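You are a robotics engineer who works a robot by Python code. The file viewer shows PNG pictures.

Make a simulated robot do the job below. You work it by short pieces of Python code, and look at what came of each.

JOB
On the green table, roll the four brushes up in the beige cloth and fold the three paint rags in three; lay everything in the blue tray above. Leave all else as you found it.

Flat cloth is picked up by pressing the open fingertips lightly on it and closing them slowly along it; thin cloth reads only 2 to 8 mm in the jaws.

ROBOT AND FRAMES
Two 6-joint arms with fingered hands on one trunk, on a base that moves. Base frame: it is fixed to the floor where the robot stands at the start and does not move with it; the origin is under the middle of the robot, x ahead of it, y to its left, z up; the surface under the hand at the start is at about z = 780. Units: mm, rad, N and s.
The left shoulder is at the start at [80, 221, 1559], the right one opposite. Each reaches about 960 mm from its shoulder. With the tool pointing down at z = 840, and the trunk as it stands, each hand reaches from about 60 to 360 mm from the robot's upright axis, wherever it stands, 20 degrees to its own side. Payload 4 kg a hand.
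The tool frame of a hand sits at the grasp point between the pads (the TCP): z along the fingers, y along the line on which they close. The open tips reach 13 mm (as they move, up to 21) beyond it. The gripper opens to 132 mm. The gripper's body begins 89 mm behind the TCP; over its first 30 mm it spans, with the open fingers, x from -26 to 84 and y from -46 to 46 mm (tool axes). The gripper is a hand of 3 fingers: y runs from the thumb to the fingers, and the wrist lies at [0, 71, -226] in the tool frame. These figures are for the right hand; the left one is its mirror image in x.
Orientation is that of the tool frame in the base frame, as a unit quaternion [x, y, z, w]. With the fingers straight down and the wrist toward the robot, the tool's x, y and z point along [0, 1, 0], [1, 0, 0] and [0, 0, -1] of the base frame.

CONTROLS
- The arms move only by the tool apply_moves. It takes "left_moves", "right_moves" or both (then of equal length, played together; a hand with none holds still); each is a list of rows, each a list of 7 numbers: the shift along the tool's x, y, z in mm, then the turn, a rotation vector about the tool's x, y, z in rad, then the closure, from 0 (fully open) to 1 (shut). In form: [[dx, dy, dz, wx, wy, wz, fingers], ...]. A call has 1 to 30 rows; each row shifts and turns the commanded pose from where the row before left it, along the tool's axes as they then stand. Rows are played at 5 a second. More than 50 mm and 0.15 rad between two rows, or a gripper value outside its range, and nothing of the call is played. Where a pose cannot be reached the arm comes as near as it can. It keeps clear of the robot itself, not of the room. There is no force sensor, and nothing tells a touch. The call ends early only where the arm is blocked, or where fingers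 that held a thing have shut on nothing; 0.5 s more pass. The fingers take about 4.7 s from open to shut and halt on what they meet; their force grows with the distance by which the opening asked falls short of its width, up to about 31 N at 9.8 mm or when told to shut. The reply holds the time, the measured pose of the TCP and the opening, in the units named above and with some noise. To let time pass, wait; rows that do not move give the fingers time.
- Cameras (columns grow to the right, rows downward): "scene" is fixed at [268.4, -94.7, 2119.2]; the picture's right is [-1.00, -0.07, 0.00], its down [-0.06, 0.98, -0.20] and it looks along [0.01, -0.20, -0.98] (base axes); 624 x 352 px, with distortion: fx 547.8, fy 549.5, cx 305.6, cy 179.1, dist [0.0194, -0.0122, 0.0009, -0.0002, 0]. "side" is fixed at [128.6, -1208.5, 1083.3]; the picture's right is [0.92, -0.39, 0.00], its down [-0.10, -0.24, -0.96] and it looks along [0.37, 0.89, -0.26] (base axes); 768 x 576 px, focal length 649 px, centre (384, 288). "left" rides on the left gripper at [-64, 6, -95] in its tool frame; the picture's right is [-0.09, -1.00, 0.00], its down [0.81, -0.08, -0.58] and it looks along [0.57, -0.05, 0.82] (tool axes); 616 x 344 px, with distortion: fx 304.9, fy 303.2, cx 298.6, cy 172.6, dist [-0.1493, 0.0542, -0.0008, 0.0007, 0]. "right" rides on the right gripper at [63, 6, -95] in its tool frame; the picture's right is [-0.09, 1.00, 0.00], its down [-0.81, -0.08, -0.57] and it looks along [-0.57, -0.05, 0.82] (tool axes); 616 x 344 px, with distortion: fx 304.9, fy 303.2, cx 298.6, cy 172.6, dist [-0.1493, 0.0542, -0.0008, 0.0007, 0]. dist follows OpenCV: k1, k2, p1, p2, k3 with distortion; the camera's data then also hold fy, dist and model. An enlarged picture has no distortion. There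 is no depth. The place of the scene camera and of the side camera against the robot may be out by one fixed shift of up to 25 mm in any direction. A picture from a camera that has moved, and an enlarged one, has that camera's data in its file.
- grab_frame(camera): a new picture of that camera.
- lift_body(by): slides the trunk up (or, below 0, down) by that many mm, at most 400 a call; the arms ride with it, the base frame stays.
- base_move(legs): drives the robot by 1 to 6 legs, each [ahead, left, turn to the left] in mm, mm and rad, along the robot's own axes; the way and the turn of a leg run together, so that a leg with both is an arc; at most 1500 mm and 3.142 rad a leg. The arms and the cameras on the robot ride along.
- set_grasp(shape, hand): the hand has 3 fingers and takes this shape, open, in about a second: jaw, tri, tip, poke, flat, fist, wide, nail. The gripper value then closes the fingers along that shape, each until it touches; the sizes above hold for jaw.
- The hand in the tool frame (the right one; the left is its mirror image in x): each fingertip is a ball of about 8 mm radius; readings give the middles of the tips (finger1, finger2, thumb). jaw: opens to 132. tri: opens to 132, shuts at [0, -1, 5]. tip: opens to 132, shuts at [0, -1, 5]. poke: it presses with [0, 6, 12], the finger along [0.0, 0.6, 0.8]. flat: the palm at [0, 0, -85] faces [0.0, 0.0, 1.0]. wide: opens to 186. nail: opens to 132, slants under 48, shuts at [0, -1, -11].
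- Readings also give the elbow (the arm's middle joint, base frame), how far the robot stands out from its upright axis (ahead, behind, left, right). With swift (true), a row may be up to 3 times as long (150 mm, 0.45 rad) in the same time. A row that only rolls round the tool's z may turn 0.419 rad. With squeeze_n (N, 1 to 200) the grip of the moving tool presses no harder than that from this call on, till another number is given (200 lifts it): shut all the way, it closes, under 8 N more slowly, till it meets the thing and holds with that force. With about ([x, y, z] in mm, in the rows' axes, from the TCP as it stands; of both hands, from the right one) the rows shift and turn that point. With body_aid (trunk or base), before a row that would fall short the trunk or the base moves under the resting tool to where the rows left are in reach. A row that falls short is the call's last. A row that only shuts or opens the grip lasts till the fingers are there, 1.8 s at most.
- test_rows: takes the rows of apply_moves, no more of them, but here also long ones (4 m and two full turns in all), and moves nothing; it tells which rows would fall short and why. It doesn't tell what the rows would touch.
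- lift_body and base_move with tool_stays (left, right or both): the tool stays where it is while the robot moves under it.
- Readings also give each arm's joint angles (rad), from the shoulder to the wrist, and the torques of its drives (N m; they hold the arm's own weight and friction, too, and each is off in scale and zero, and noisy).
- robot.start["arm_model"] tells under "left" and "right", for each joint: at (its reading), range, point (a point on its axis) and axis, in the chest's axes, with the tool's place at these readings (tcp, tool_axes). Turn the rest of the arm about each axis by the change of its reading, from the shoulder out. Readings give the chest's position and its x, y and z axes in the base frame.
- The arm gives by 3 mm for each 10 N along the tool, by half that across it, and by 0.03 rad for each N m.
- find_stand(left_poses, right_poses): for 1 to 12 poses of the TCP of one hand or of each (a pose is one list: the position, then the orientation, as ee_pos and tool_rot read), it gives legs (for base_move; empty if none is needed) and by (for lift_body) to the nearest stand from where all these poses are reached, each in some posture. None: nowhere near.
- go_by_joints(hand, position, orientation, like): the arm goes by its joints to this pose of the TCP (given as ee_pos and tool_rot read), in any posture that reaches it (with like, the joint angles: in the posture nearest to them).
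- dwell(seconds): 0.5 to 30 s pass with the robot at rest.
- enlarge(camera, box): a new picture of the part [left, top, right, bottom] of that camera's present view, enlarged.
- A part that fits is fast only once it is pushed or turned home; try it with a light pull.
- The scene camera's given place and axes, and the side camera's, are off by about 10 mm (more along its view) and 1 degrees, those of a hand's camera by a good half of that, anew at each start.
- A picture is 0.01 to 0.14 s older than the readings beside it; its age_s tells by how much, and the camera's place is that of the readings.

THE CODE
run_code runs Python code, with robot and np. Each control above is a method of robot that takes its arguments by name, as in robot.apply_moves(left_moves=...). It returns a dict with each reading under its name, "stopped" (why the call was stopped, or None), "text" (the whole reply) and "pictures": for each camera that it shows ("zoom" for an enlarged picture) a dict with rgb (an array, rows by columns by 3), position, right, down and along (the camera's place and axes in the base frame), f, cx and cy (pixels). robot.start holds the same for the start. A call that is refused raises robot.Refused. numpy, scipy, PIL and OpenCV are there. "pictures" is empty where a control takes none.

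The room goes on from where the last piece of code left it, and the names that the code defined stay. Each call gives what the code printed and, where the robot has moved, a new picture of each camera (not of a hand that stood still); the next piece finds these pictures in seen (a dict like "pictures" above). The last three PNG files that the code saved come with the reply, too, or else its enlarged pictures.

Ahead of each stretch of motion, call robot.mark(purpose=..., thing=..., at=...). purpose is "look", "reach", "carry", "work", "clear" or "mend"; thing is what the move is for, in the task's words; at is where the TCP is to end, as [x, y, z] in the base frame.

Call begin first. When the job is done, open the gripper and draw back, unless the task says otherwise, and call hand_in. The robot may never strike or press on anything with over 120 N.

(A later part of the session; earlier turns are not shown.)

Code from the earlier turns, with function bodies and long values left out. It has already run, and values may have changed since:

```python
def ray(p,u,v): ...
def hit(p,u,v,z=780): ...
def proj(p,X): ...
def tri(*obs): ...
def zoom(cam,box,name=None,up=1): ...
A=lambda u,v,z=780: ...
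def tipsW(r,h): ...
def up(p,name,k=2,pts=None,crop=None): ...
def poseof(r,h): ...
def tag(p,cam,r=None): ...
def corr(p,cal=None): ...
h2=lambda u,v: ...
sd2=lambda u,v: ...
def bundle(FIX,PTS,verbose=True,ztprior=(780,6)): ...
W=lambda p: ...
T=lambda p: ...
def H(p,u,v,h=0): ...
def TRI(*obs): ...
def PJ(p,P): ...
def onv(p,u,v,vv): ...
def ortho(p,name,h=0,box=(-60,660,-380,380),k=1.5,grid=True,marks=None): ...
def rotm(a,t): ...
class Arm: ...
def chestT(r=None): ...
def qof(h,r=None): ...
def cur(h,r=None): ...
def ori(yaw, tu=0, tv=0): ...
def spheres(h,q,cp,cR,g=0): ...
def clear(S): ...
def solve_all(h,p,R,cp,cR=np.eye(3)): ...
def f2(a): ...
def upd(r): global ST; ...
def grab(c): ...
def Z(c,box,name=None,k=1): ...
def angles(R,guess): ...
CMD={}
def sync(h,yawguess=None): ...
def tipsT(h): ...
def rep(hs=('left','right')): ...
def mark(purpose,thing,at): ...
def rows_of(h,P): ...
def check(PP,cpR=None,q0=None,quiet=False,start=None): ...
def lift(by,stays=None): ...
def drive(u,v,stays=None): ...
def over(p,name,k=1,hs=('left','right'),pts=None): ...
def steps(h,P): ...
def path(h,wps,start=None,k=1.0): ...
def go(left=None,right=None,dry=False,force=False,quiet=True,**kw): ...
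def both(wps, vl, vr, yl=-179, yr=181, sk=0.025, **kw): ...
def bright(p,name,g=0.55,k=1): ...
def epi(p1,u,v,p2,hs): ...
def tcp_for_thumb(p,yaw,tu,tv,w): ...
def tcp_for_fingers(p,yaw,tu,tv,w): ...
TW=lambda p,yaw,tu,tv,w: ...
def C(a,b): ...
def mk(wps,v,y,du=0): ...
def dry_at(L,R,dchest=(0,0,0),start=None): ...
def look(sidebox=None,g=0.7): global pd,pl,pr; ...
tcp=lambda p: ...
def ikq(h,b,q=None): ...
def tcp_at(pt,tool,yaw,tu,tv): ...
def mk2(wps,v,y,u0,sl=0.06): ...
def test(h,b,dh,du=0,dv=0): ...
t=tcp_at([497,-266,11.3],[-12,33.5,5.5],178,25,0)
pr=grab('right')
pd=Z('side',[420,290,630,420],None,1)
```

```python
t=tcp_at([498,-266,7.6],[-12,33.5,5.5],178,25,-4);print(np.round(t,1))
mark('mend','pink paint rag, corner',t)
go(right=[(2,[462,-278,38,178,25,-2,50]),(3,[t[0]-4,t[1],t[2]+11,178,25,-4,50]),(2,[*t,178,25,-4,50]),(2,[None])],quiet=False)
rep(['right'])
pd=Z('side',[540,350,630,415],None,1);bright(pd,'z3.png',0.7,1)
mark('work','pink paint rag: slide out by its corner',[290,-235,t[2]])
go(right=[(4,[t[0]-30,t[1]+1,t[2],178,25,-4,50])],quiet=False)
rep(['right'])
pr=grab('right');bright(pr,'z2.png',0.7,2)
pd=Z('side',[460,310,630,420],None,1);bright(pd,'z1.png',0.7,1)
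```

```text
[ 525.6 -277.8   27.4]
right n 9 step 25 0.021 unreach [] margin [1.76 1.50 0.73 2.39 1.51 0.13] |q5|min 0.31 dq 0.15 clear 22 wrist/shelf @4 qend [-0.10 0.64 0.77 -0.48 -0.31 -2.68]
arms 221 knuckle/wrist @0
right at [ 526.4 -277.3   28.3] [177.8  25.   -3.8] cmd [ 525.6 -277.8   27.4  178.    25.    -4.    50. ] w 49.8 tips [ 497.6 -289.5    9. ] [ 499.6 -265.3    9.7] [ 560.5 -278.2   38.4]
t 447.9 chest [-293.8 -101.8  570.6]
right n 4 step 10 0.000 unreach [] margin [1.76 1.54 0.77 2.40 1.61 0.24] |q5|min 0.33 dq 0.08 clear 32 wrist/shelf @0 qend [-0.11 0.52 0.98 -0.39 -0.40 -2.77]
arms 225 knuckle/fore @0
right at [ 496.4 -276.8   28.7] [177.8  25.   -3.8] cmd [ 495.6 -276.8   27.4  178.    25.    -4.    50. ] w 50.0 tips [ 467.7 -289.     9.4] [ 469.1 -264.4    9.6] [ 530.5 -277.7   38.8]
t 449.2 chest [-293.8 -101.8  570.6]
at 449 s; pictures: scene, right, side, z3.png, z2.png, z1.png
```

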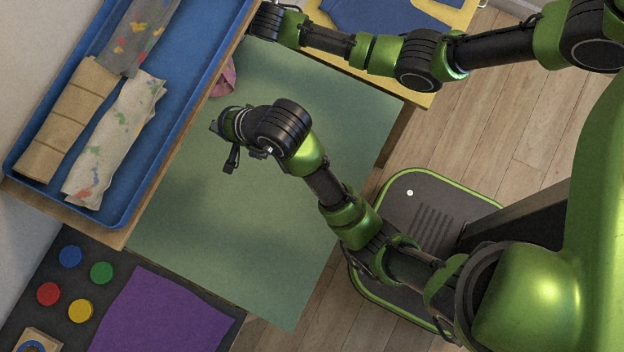

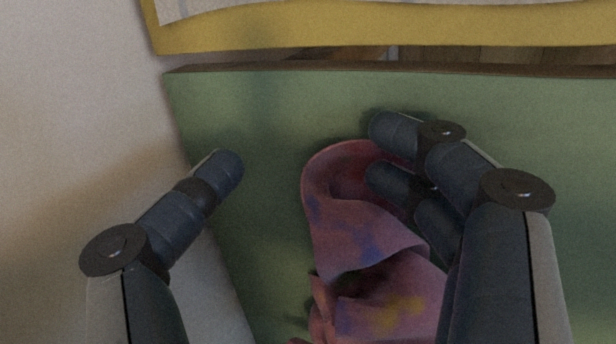

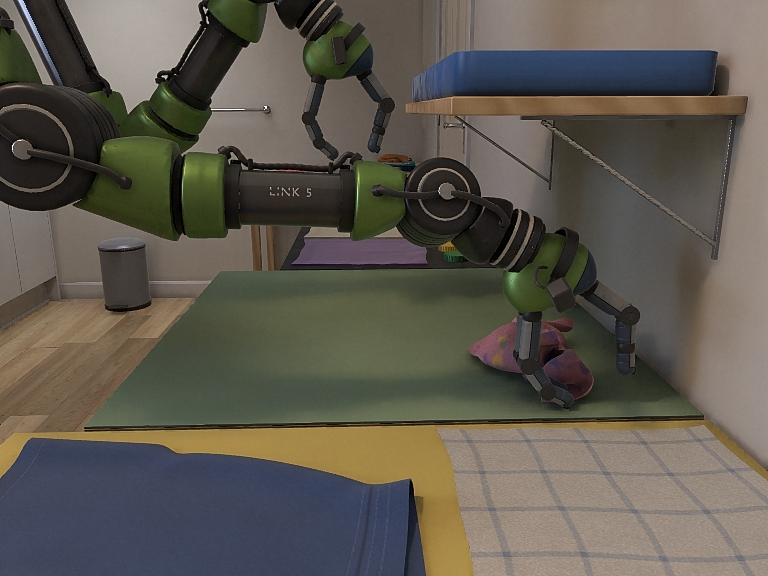

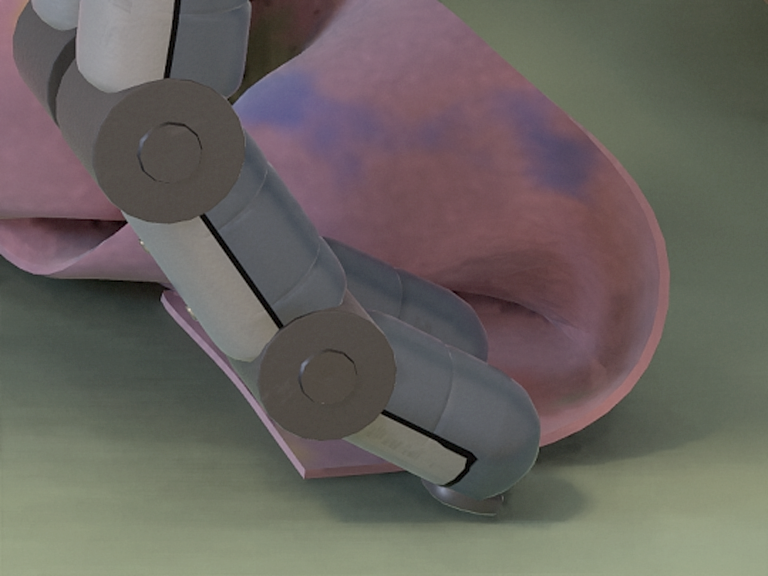

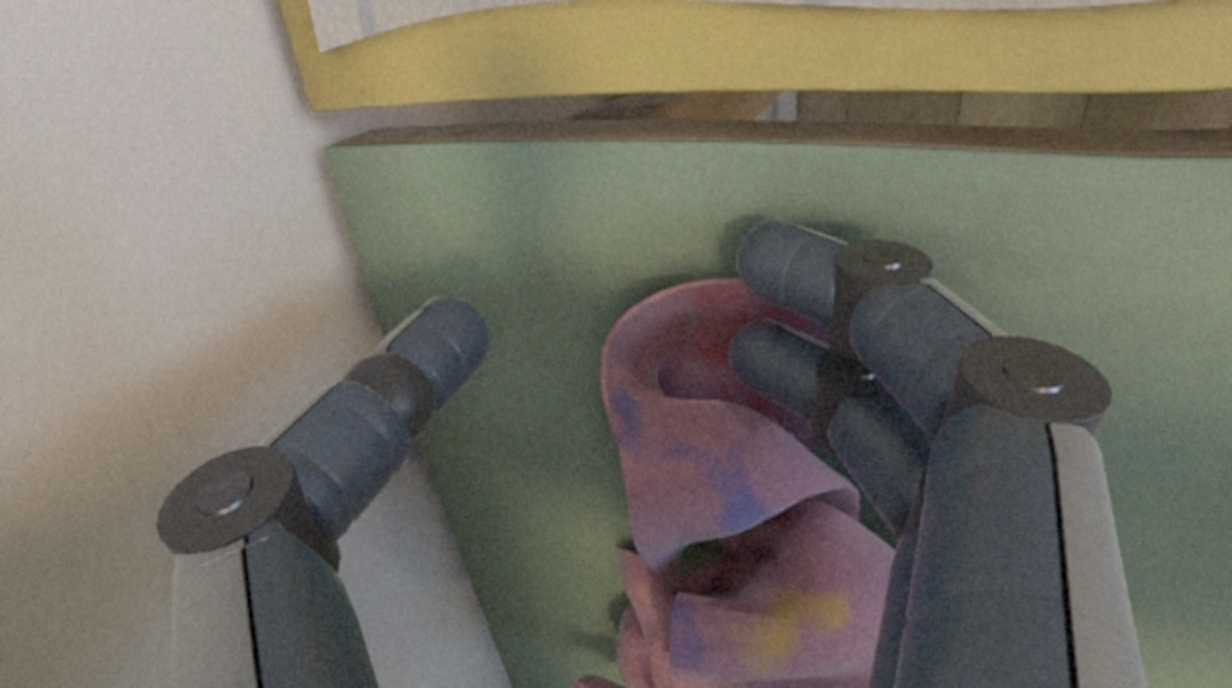

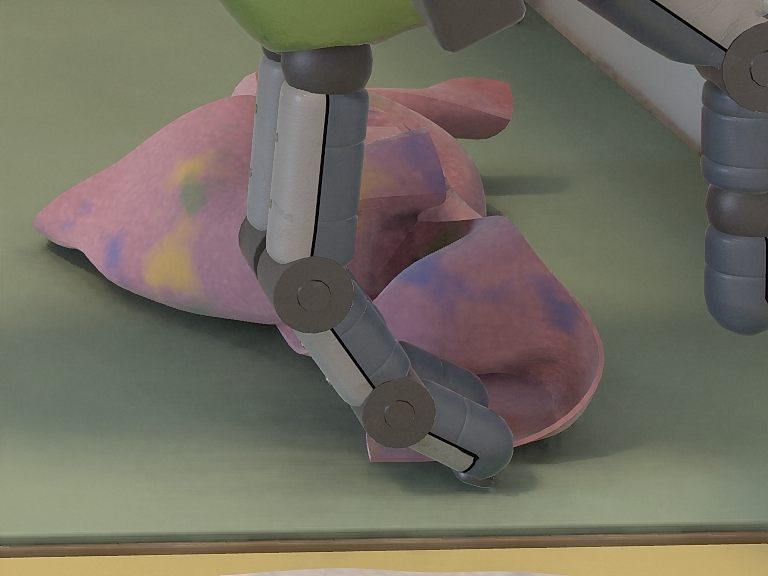

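```python
go(right=[(6,[400,-271,27,178,25,-4,50]),(7,[285,-245,27,178,25,-4,50])],quiet=False)
rep(['right'])
pr=grab('right');bright(pr,'z2.png',0.7,2)
pd=Z('side',[310,290,520,420],None,1);bright(pd,'z1.png',0.7,1)
```

```text
right n 13 step 22 0.000 unreach [] margin [1.61 1.08 0.79 2.37 1.36 0.19] |q5|min 0.41 dq 0.10 clear 34 wrist/shelf @0 qend [-0.26 -0.07 1.77 -0.49 -0.64 -2.66]
arms 187 knuckle/wrist @9
right at [ 286.  -245.1   28.9] [177.9  25.1  -3.7] cmd [ 285. -245.   27.  178.   25.   -4.   50.] w 50.0 tips [ 257.2 -257.3    9.6] [ 258.6 -232.7    9.8] [ 320.1 -246.    39.1]
t 452.3 chest [-294.9 -101.8  570.6]
at 452 s; pictures: scene, right, side, z2.png, z1.png
```

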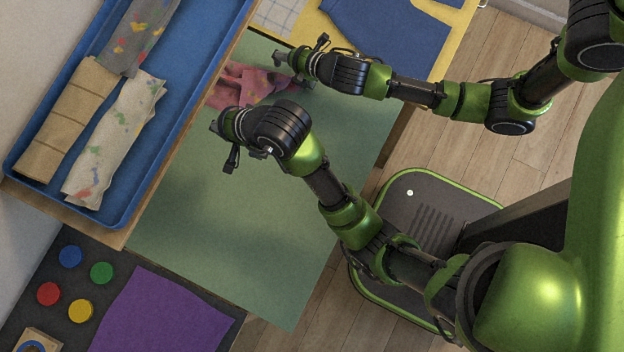

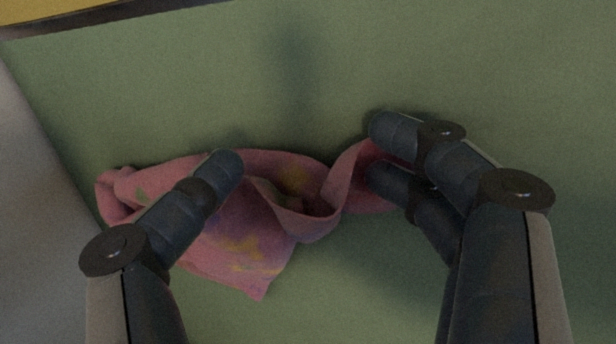

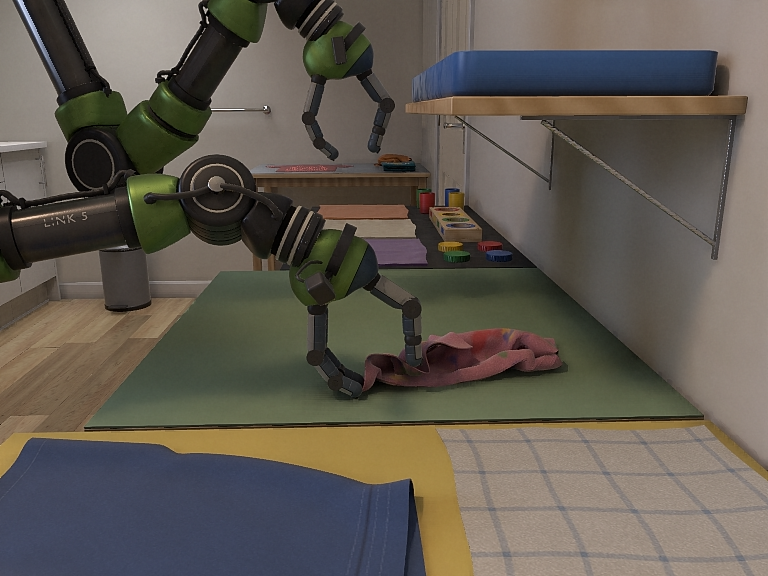

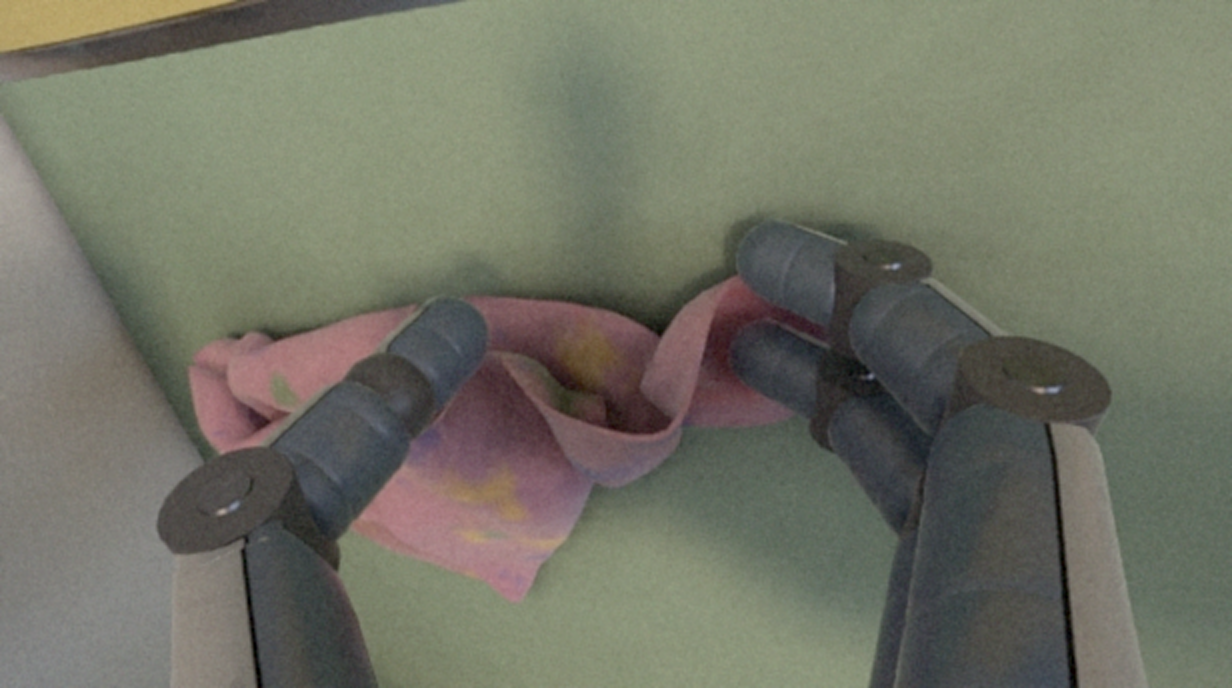

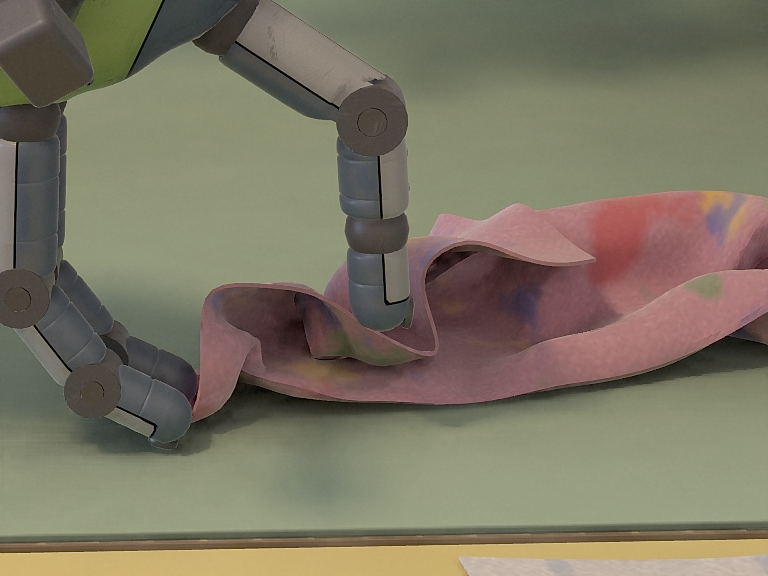

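```python
mark('reach','pink paint rag, corner',[245,-238,12])
go(right=[(2,[278,-245,44,178,22,-3,48]),(5,[238,-240,46,178,2,0,25])],quiet=False)
rep(['right'])
pr=grab('right');bright(pr,'z2.png',0.7,2)
pd=Z('side',[310,290,520,420],None,1);bright(pd,'z1.png',0.7,1)
ortho(pr,'z3.png',h=2,box=(190,400,-300,-120),k=3.5)
```

```text
right n 7 step 11 0.096 unreach [] margin [1.61 1.09 0.70 2.41 0.83 0.12] |q5|min 0.68 dq 0.12 clear 49 knuckle/table @0 qend [-0.22 0.03 1.86 -0.18 -1.18 -2.88]
arms 165 knuckle/wrist @6
right at [ 238.7 -240.3   45.7] [178.2   2.3   0.2] cmd [ 238. -240.   46.  178.    2.    0.   25.] w 25.4 tips [ 219.  -251.8   40.2] [ 219.1 -227.2   39.4] [ 261.2 -241.    42.7]
t 455.0 chest [-294.4 -101.8  570.6]
at 455 s; pictures: scene, right, side, z2.png, z1.png, z3.png
```

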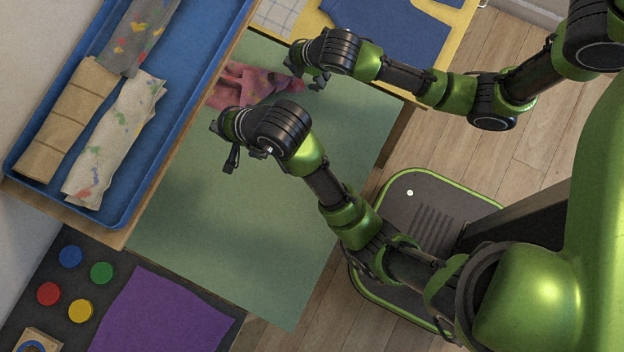

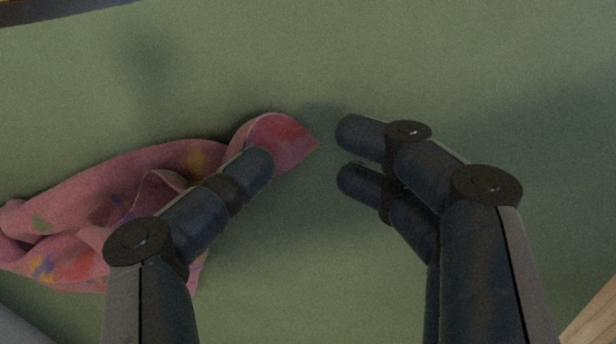

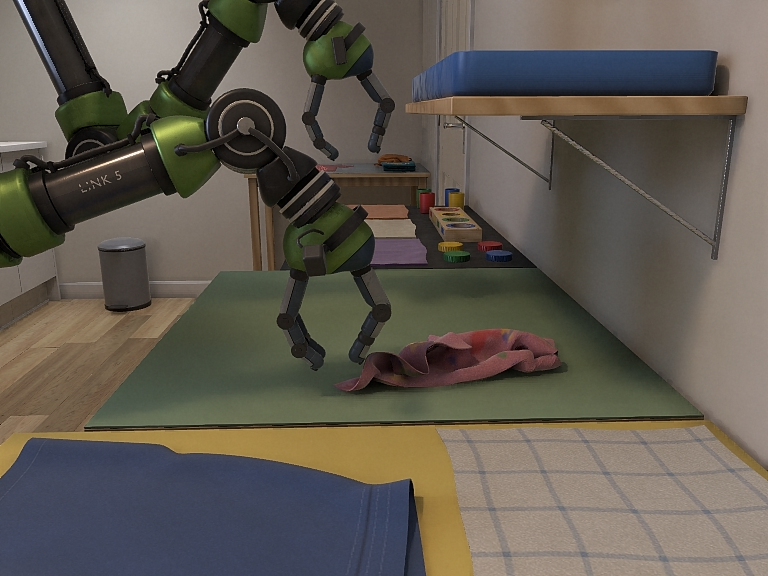

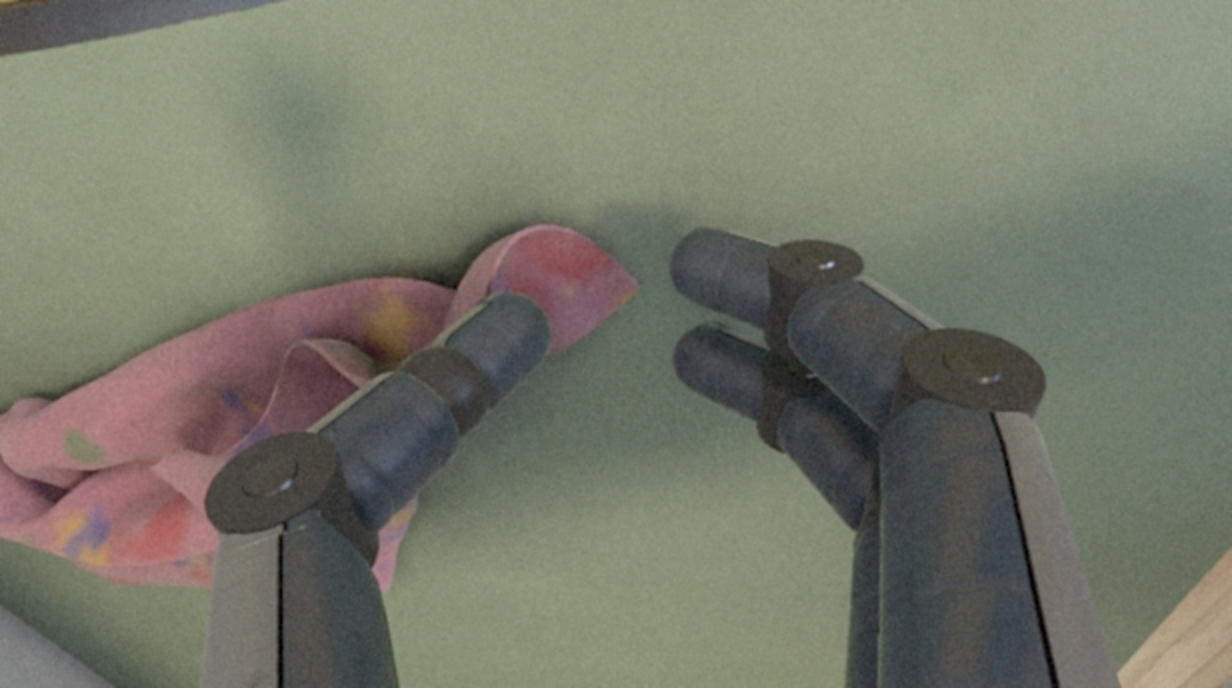

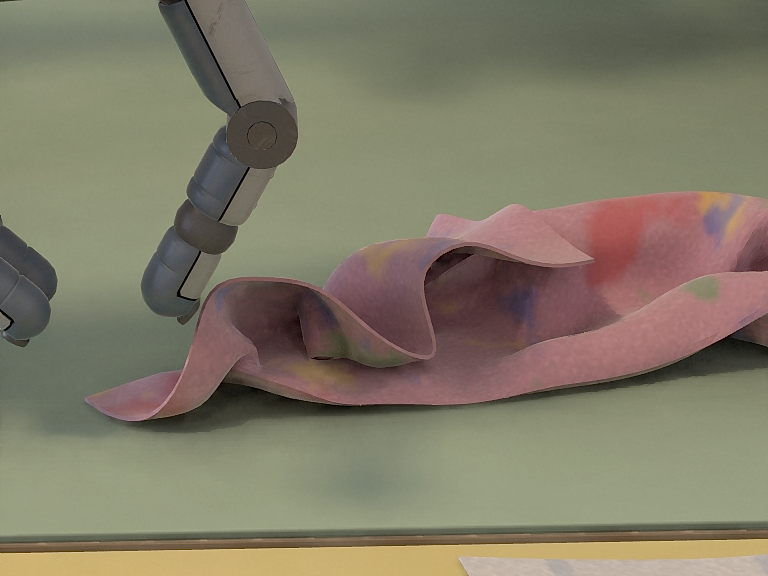

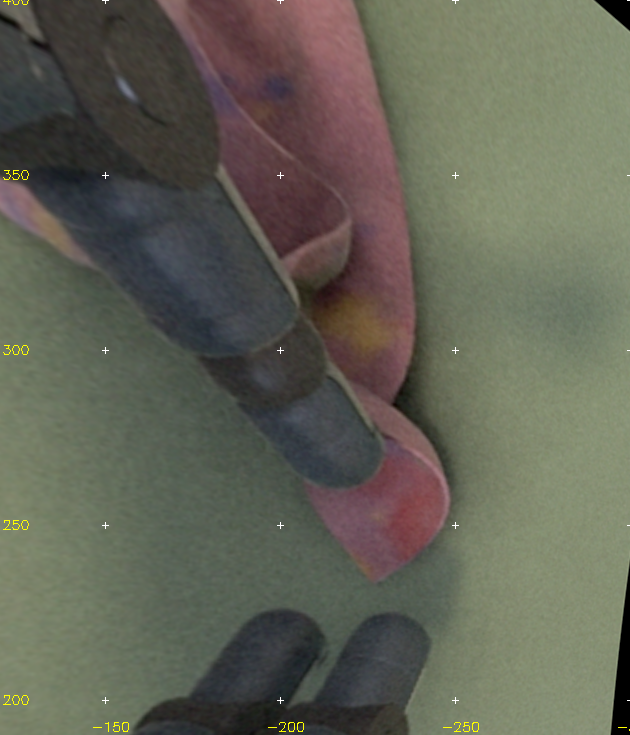

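```python
print(TRI((pr,319,144),(pd,86,399)))
go(right=[(3,[241,-230,26,178,0,0,25]),(2,[246,-230,12.6,178,0,0,25]),(8,[246,-230,10.6,178,0,0,2]),(3,[None]*6+[0])],squeeze_n=200)
rep(['right'])
pz=Z('right',[200,30,400,200]);bright(pz,'z3.png',0.7,2)
mark('work','pink paint rag: shake out',[235,-185,385])
go(right=[(7,[240,-222,110,175,4,0,0])])
rep(['right'])
pr=grab('right');bright(pr,'z2.png',0.7,2)
pd=Z('side',[290,240,520,420],None,1);bright(pd,'z1.png',0.7,1)
```

```text
(array([ 233.9, -226.2,    1.6]), array([0.1, 0.1]))
right at [ 247.1 -230.2   11.3] [178.2   0.3  -0. ] cmd [ 246.  -230.    10.6  178.     0.     0.     0. ] w 7.0 tips [ 241.8 -241.9    9.5] [ 245.3 -218.    10.2] [ 248.5 -230.3   12.5]
t 459.0 chest [-294.9 -101.7  570.6]
right at [ 240.5 -222.5  108.7] [174.9   3.9   0.2] cmd [ 240. -222.  110.  175.    4.    0.    0.] w 4.2 tips [ 234.6 -233.8  106.4] [ 241.2 -210.9  107.7] [ 241.7 -222.3  109.8]
t 460.9 chest [-294.3 -101.7  570.6]
at 461 s; pictures: scene, right, side, z3.png, z2.png, z1.png
```

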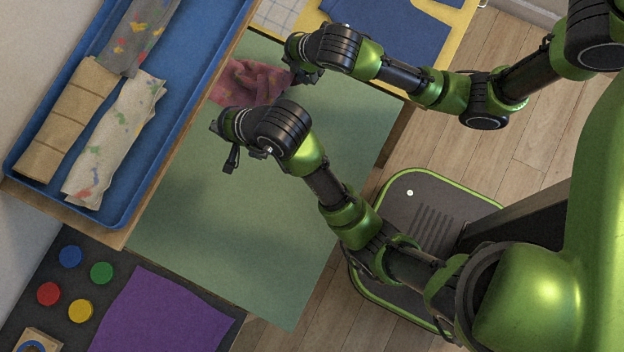

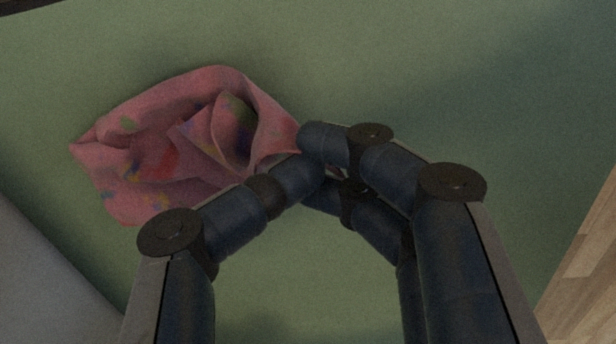

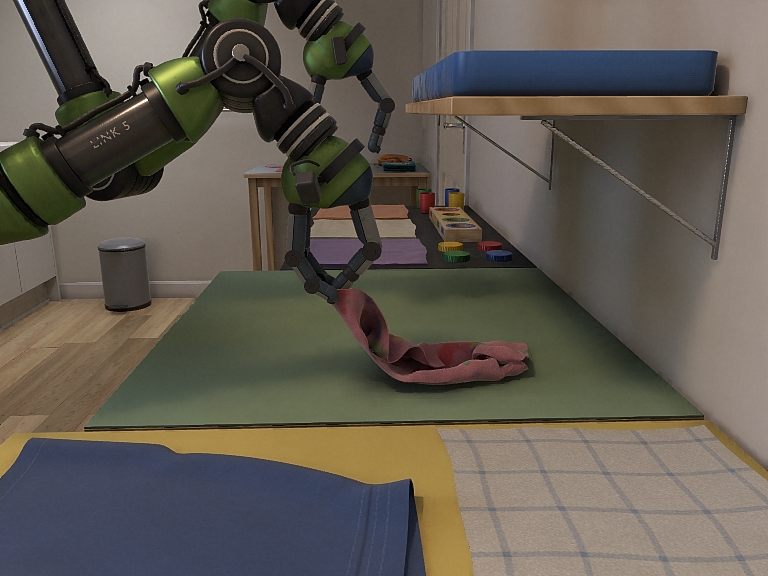

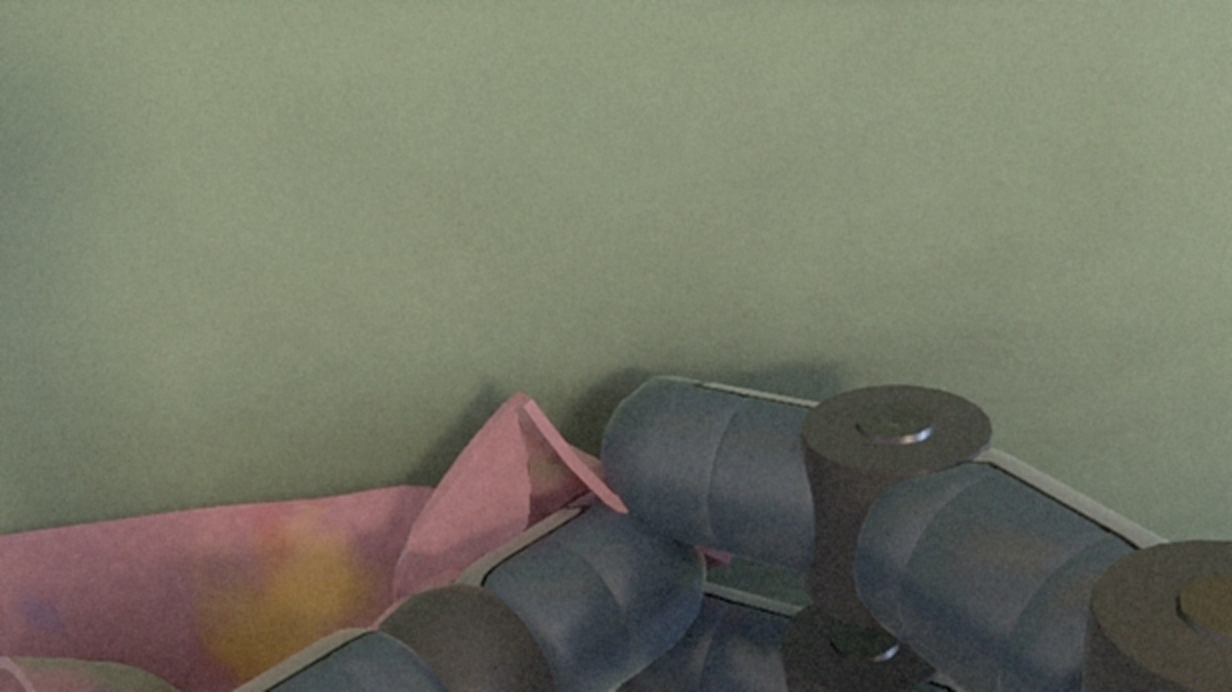

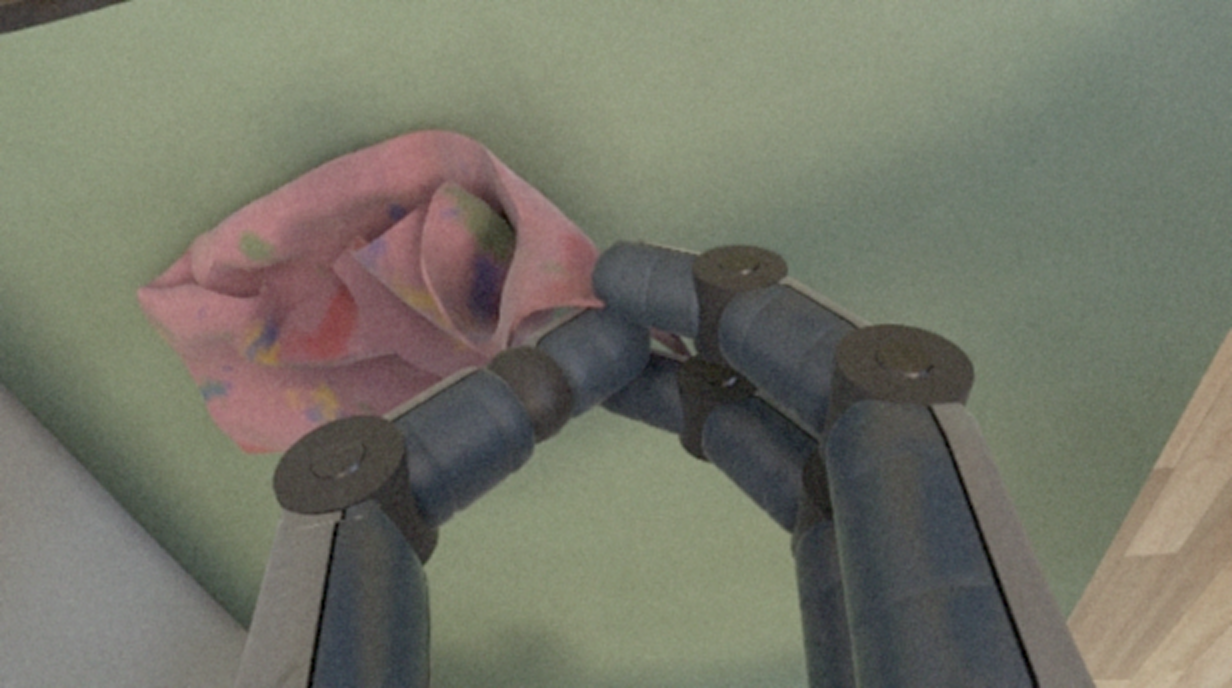

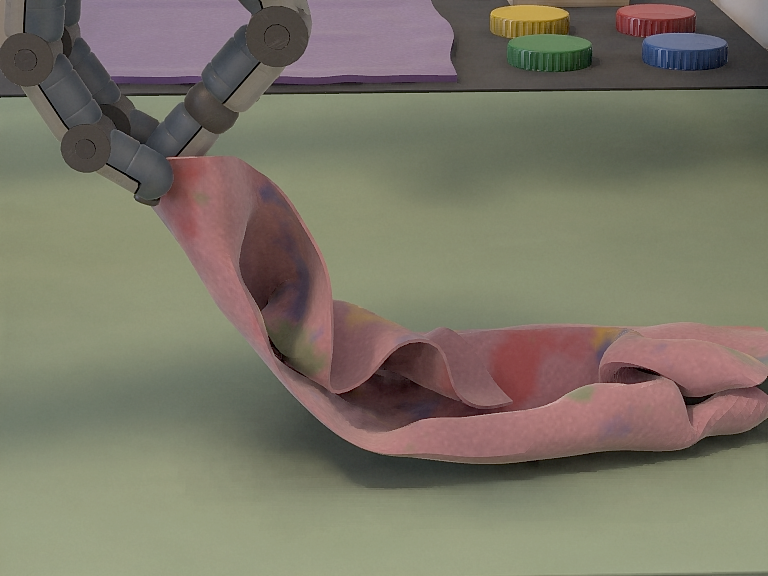

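```python
go(right=[(6,[243,-205,230,171,10,0,0]),(8,[235,-185,385,170,22,0,0])],quiet=False)
r=upd(robot.dwell(seconds=1.0))
rep(['right'])
look([250,30,480,400],0.6)
```

```text
right n 14 step 26 0.035 unreach [] margin [1.41 1.24 0.19 2.34 0.20 0.10] |q5|min 1.35 dq 0.06 clear 63 knuckle/shelf @5 qend [-0.46 0.46 2.38 -0.52 -1.81 -2.90]
arms 70 wrist/wrist @7
right at [ 235.4 -186.2  384. ] [170.1  21.9   0.3] cmd [ 235. -185.  385.  170.   22.    0.    0.] w 4.0 tips [ 230.2 -197.4  378.3] [ 237.3 -174.7  383.6] [ 235.6 -186.1  386.9]
t 465.4 chest [-294.  -101.4  570.6]
at 466 s; pictures: scene, right, side, z1.png, z2.png, z3.png
```

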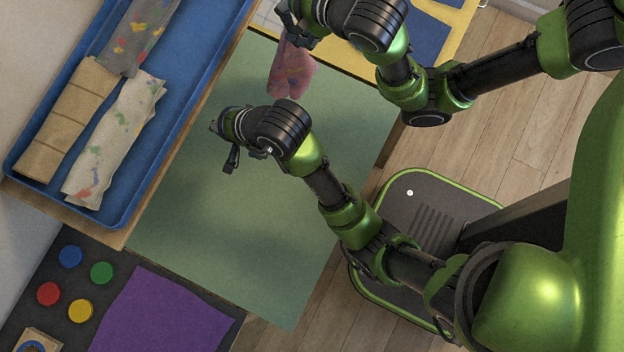

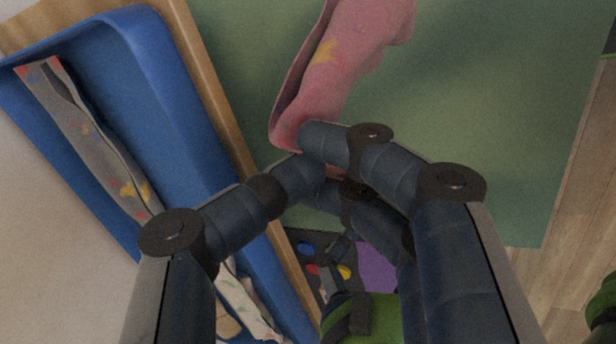

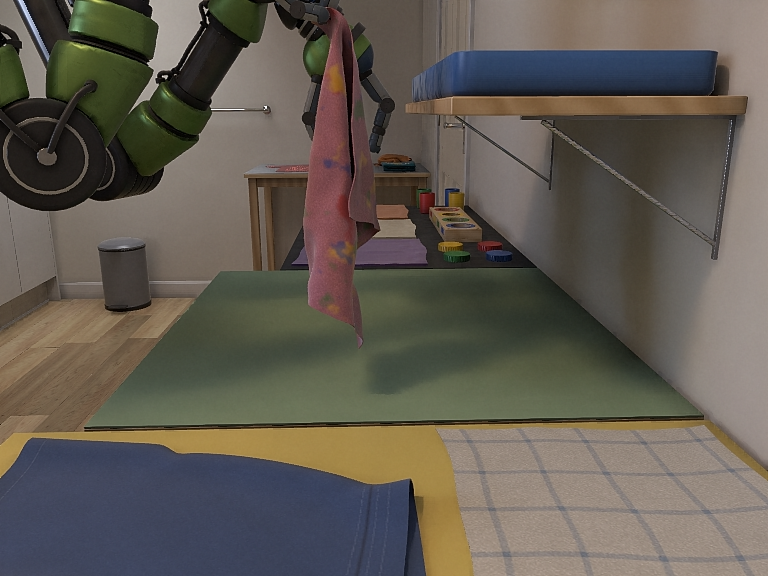

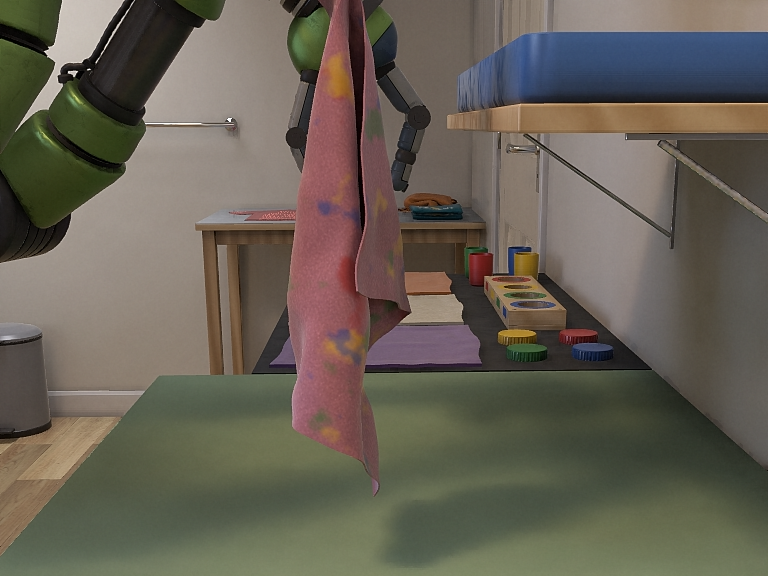

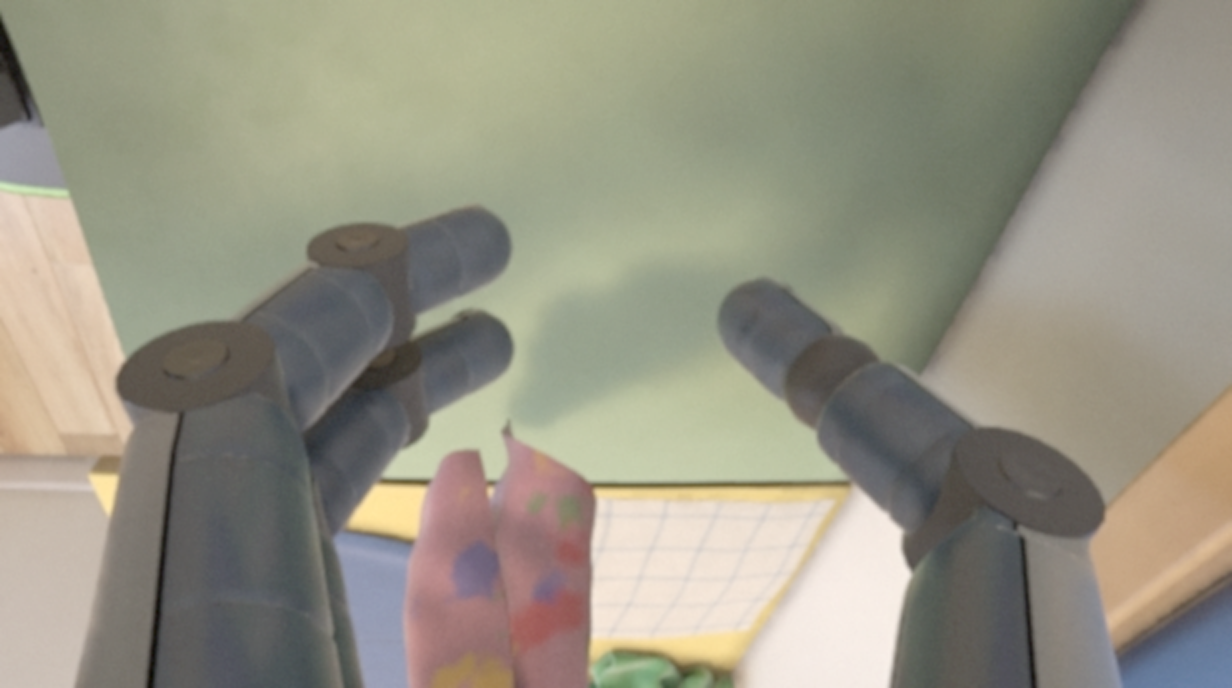

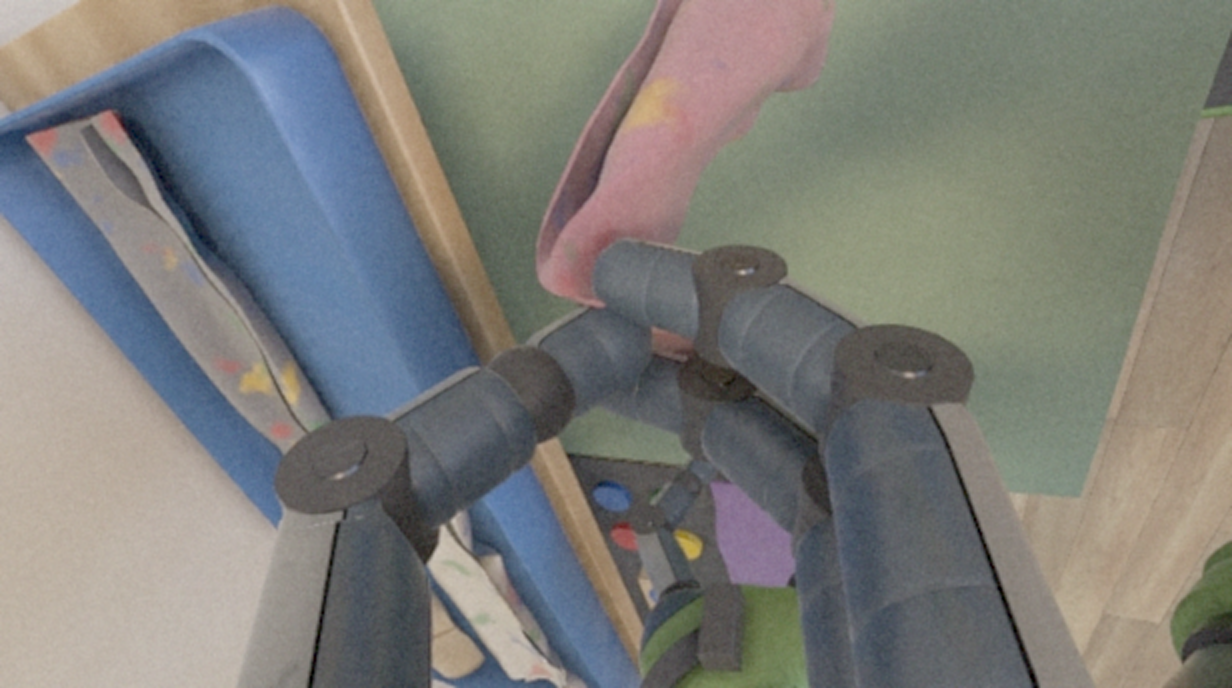

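```python
pd=Z('side',[280,170,420,350],None,1);bright(pd,'z1.png',0.6,1.4)
ps=Z('scene',[255,20,335,110]);bright(ps,'z2.png',0.55,2)
pd2=Z('side',[280,0,420,180],None,1);bright(pd2,'z3.png',0.6,1.4)
print(pd['rgb'].shape,ps['rgb'].shape)
```

```text
(576, 768, 3) (350, 624, 3)
at 466 s; pictures: z1.png, z2.png, z3.png
```

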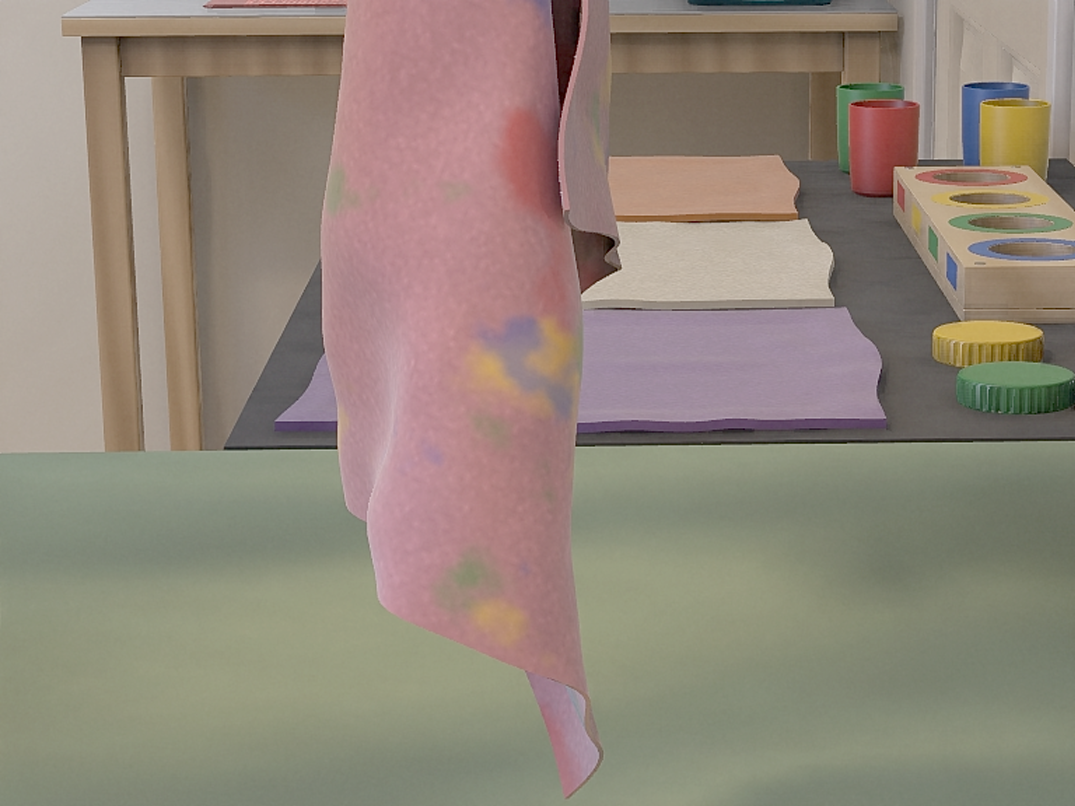

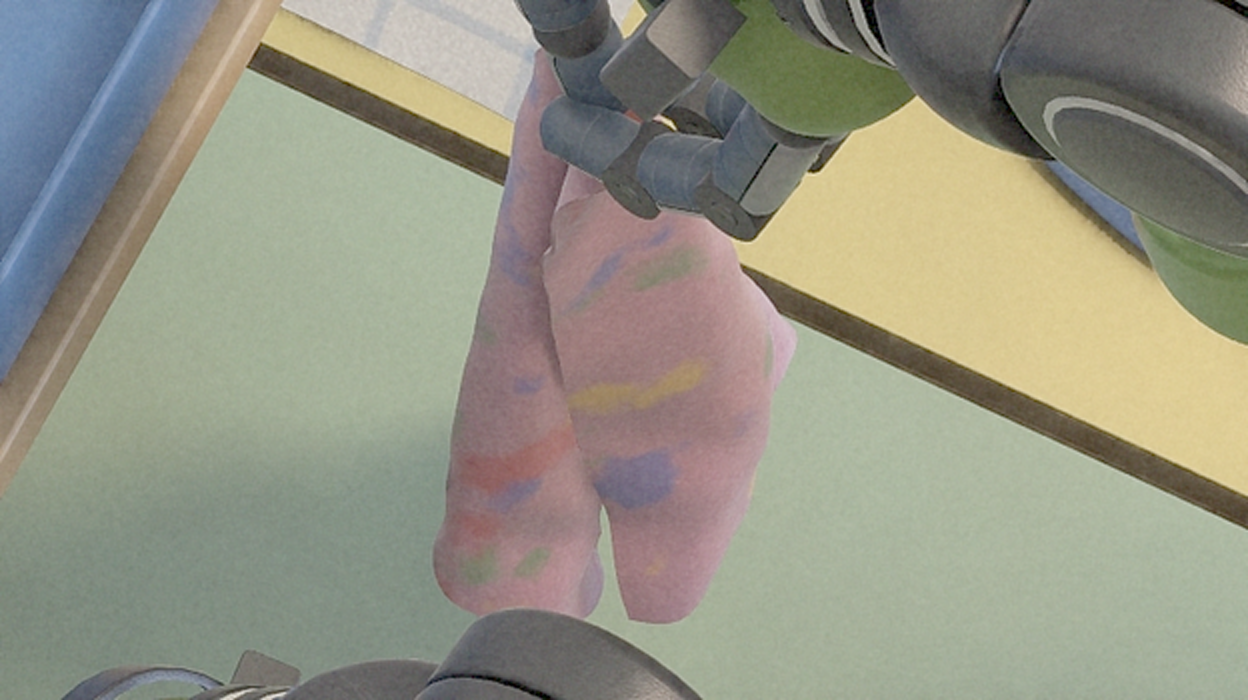

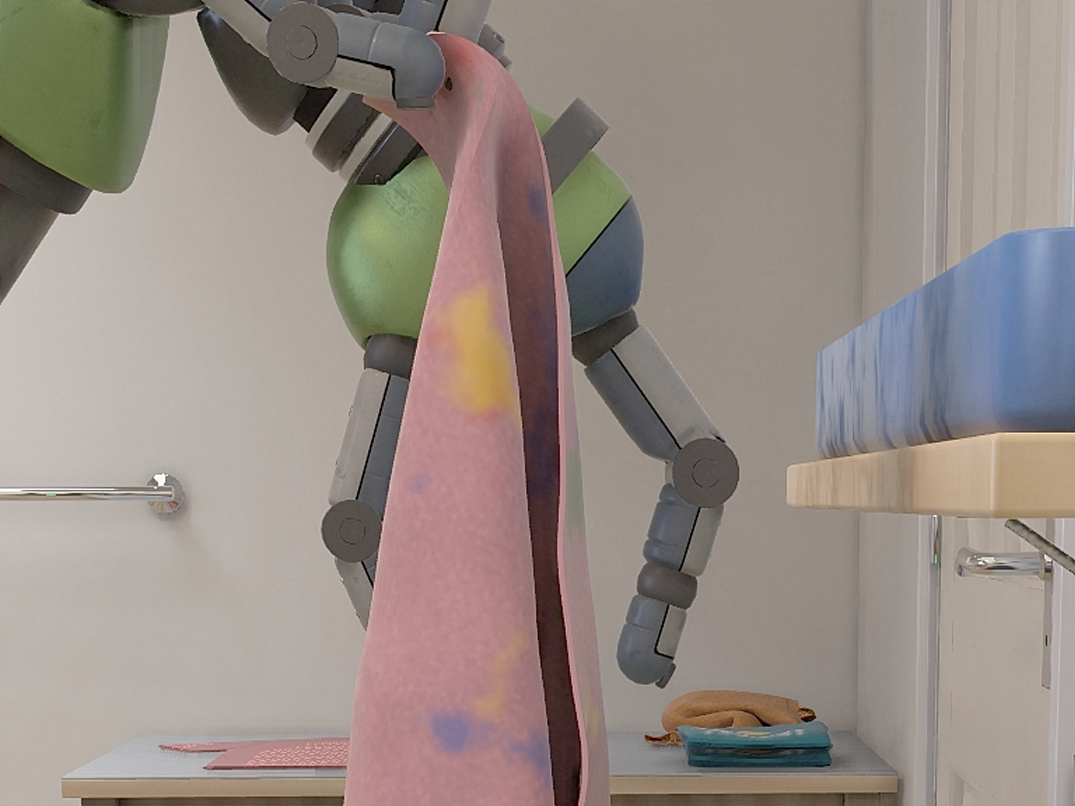

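```python
pz=Z('left',[170,200,330,344]);bright(pz,'z1.png',0.6,2)
ps=Z('scene',[262,35,322,105]);bright(ps,'z2.png',0.6,2)
pd=Z('side',[280,170,420,350],None,1);bright(pd,'z3.png',0.6,1)
print(robot.grab_frame(camera='left')['text'][:200])
```

```text
taken
at 466 s; pictures: z1.png, z2.png, z3.png
```

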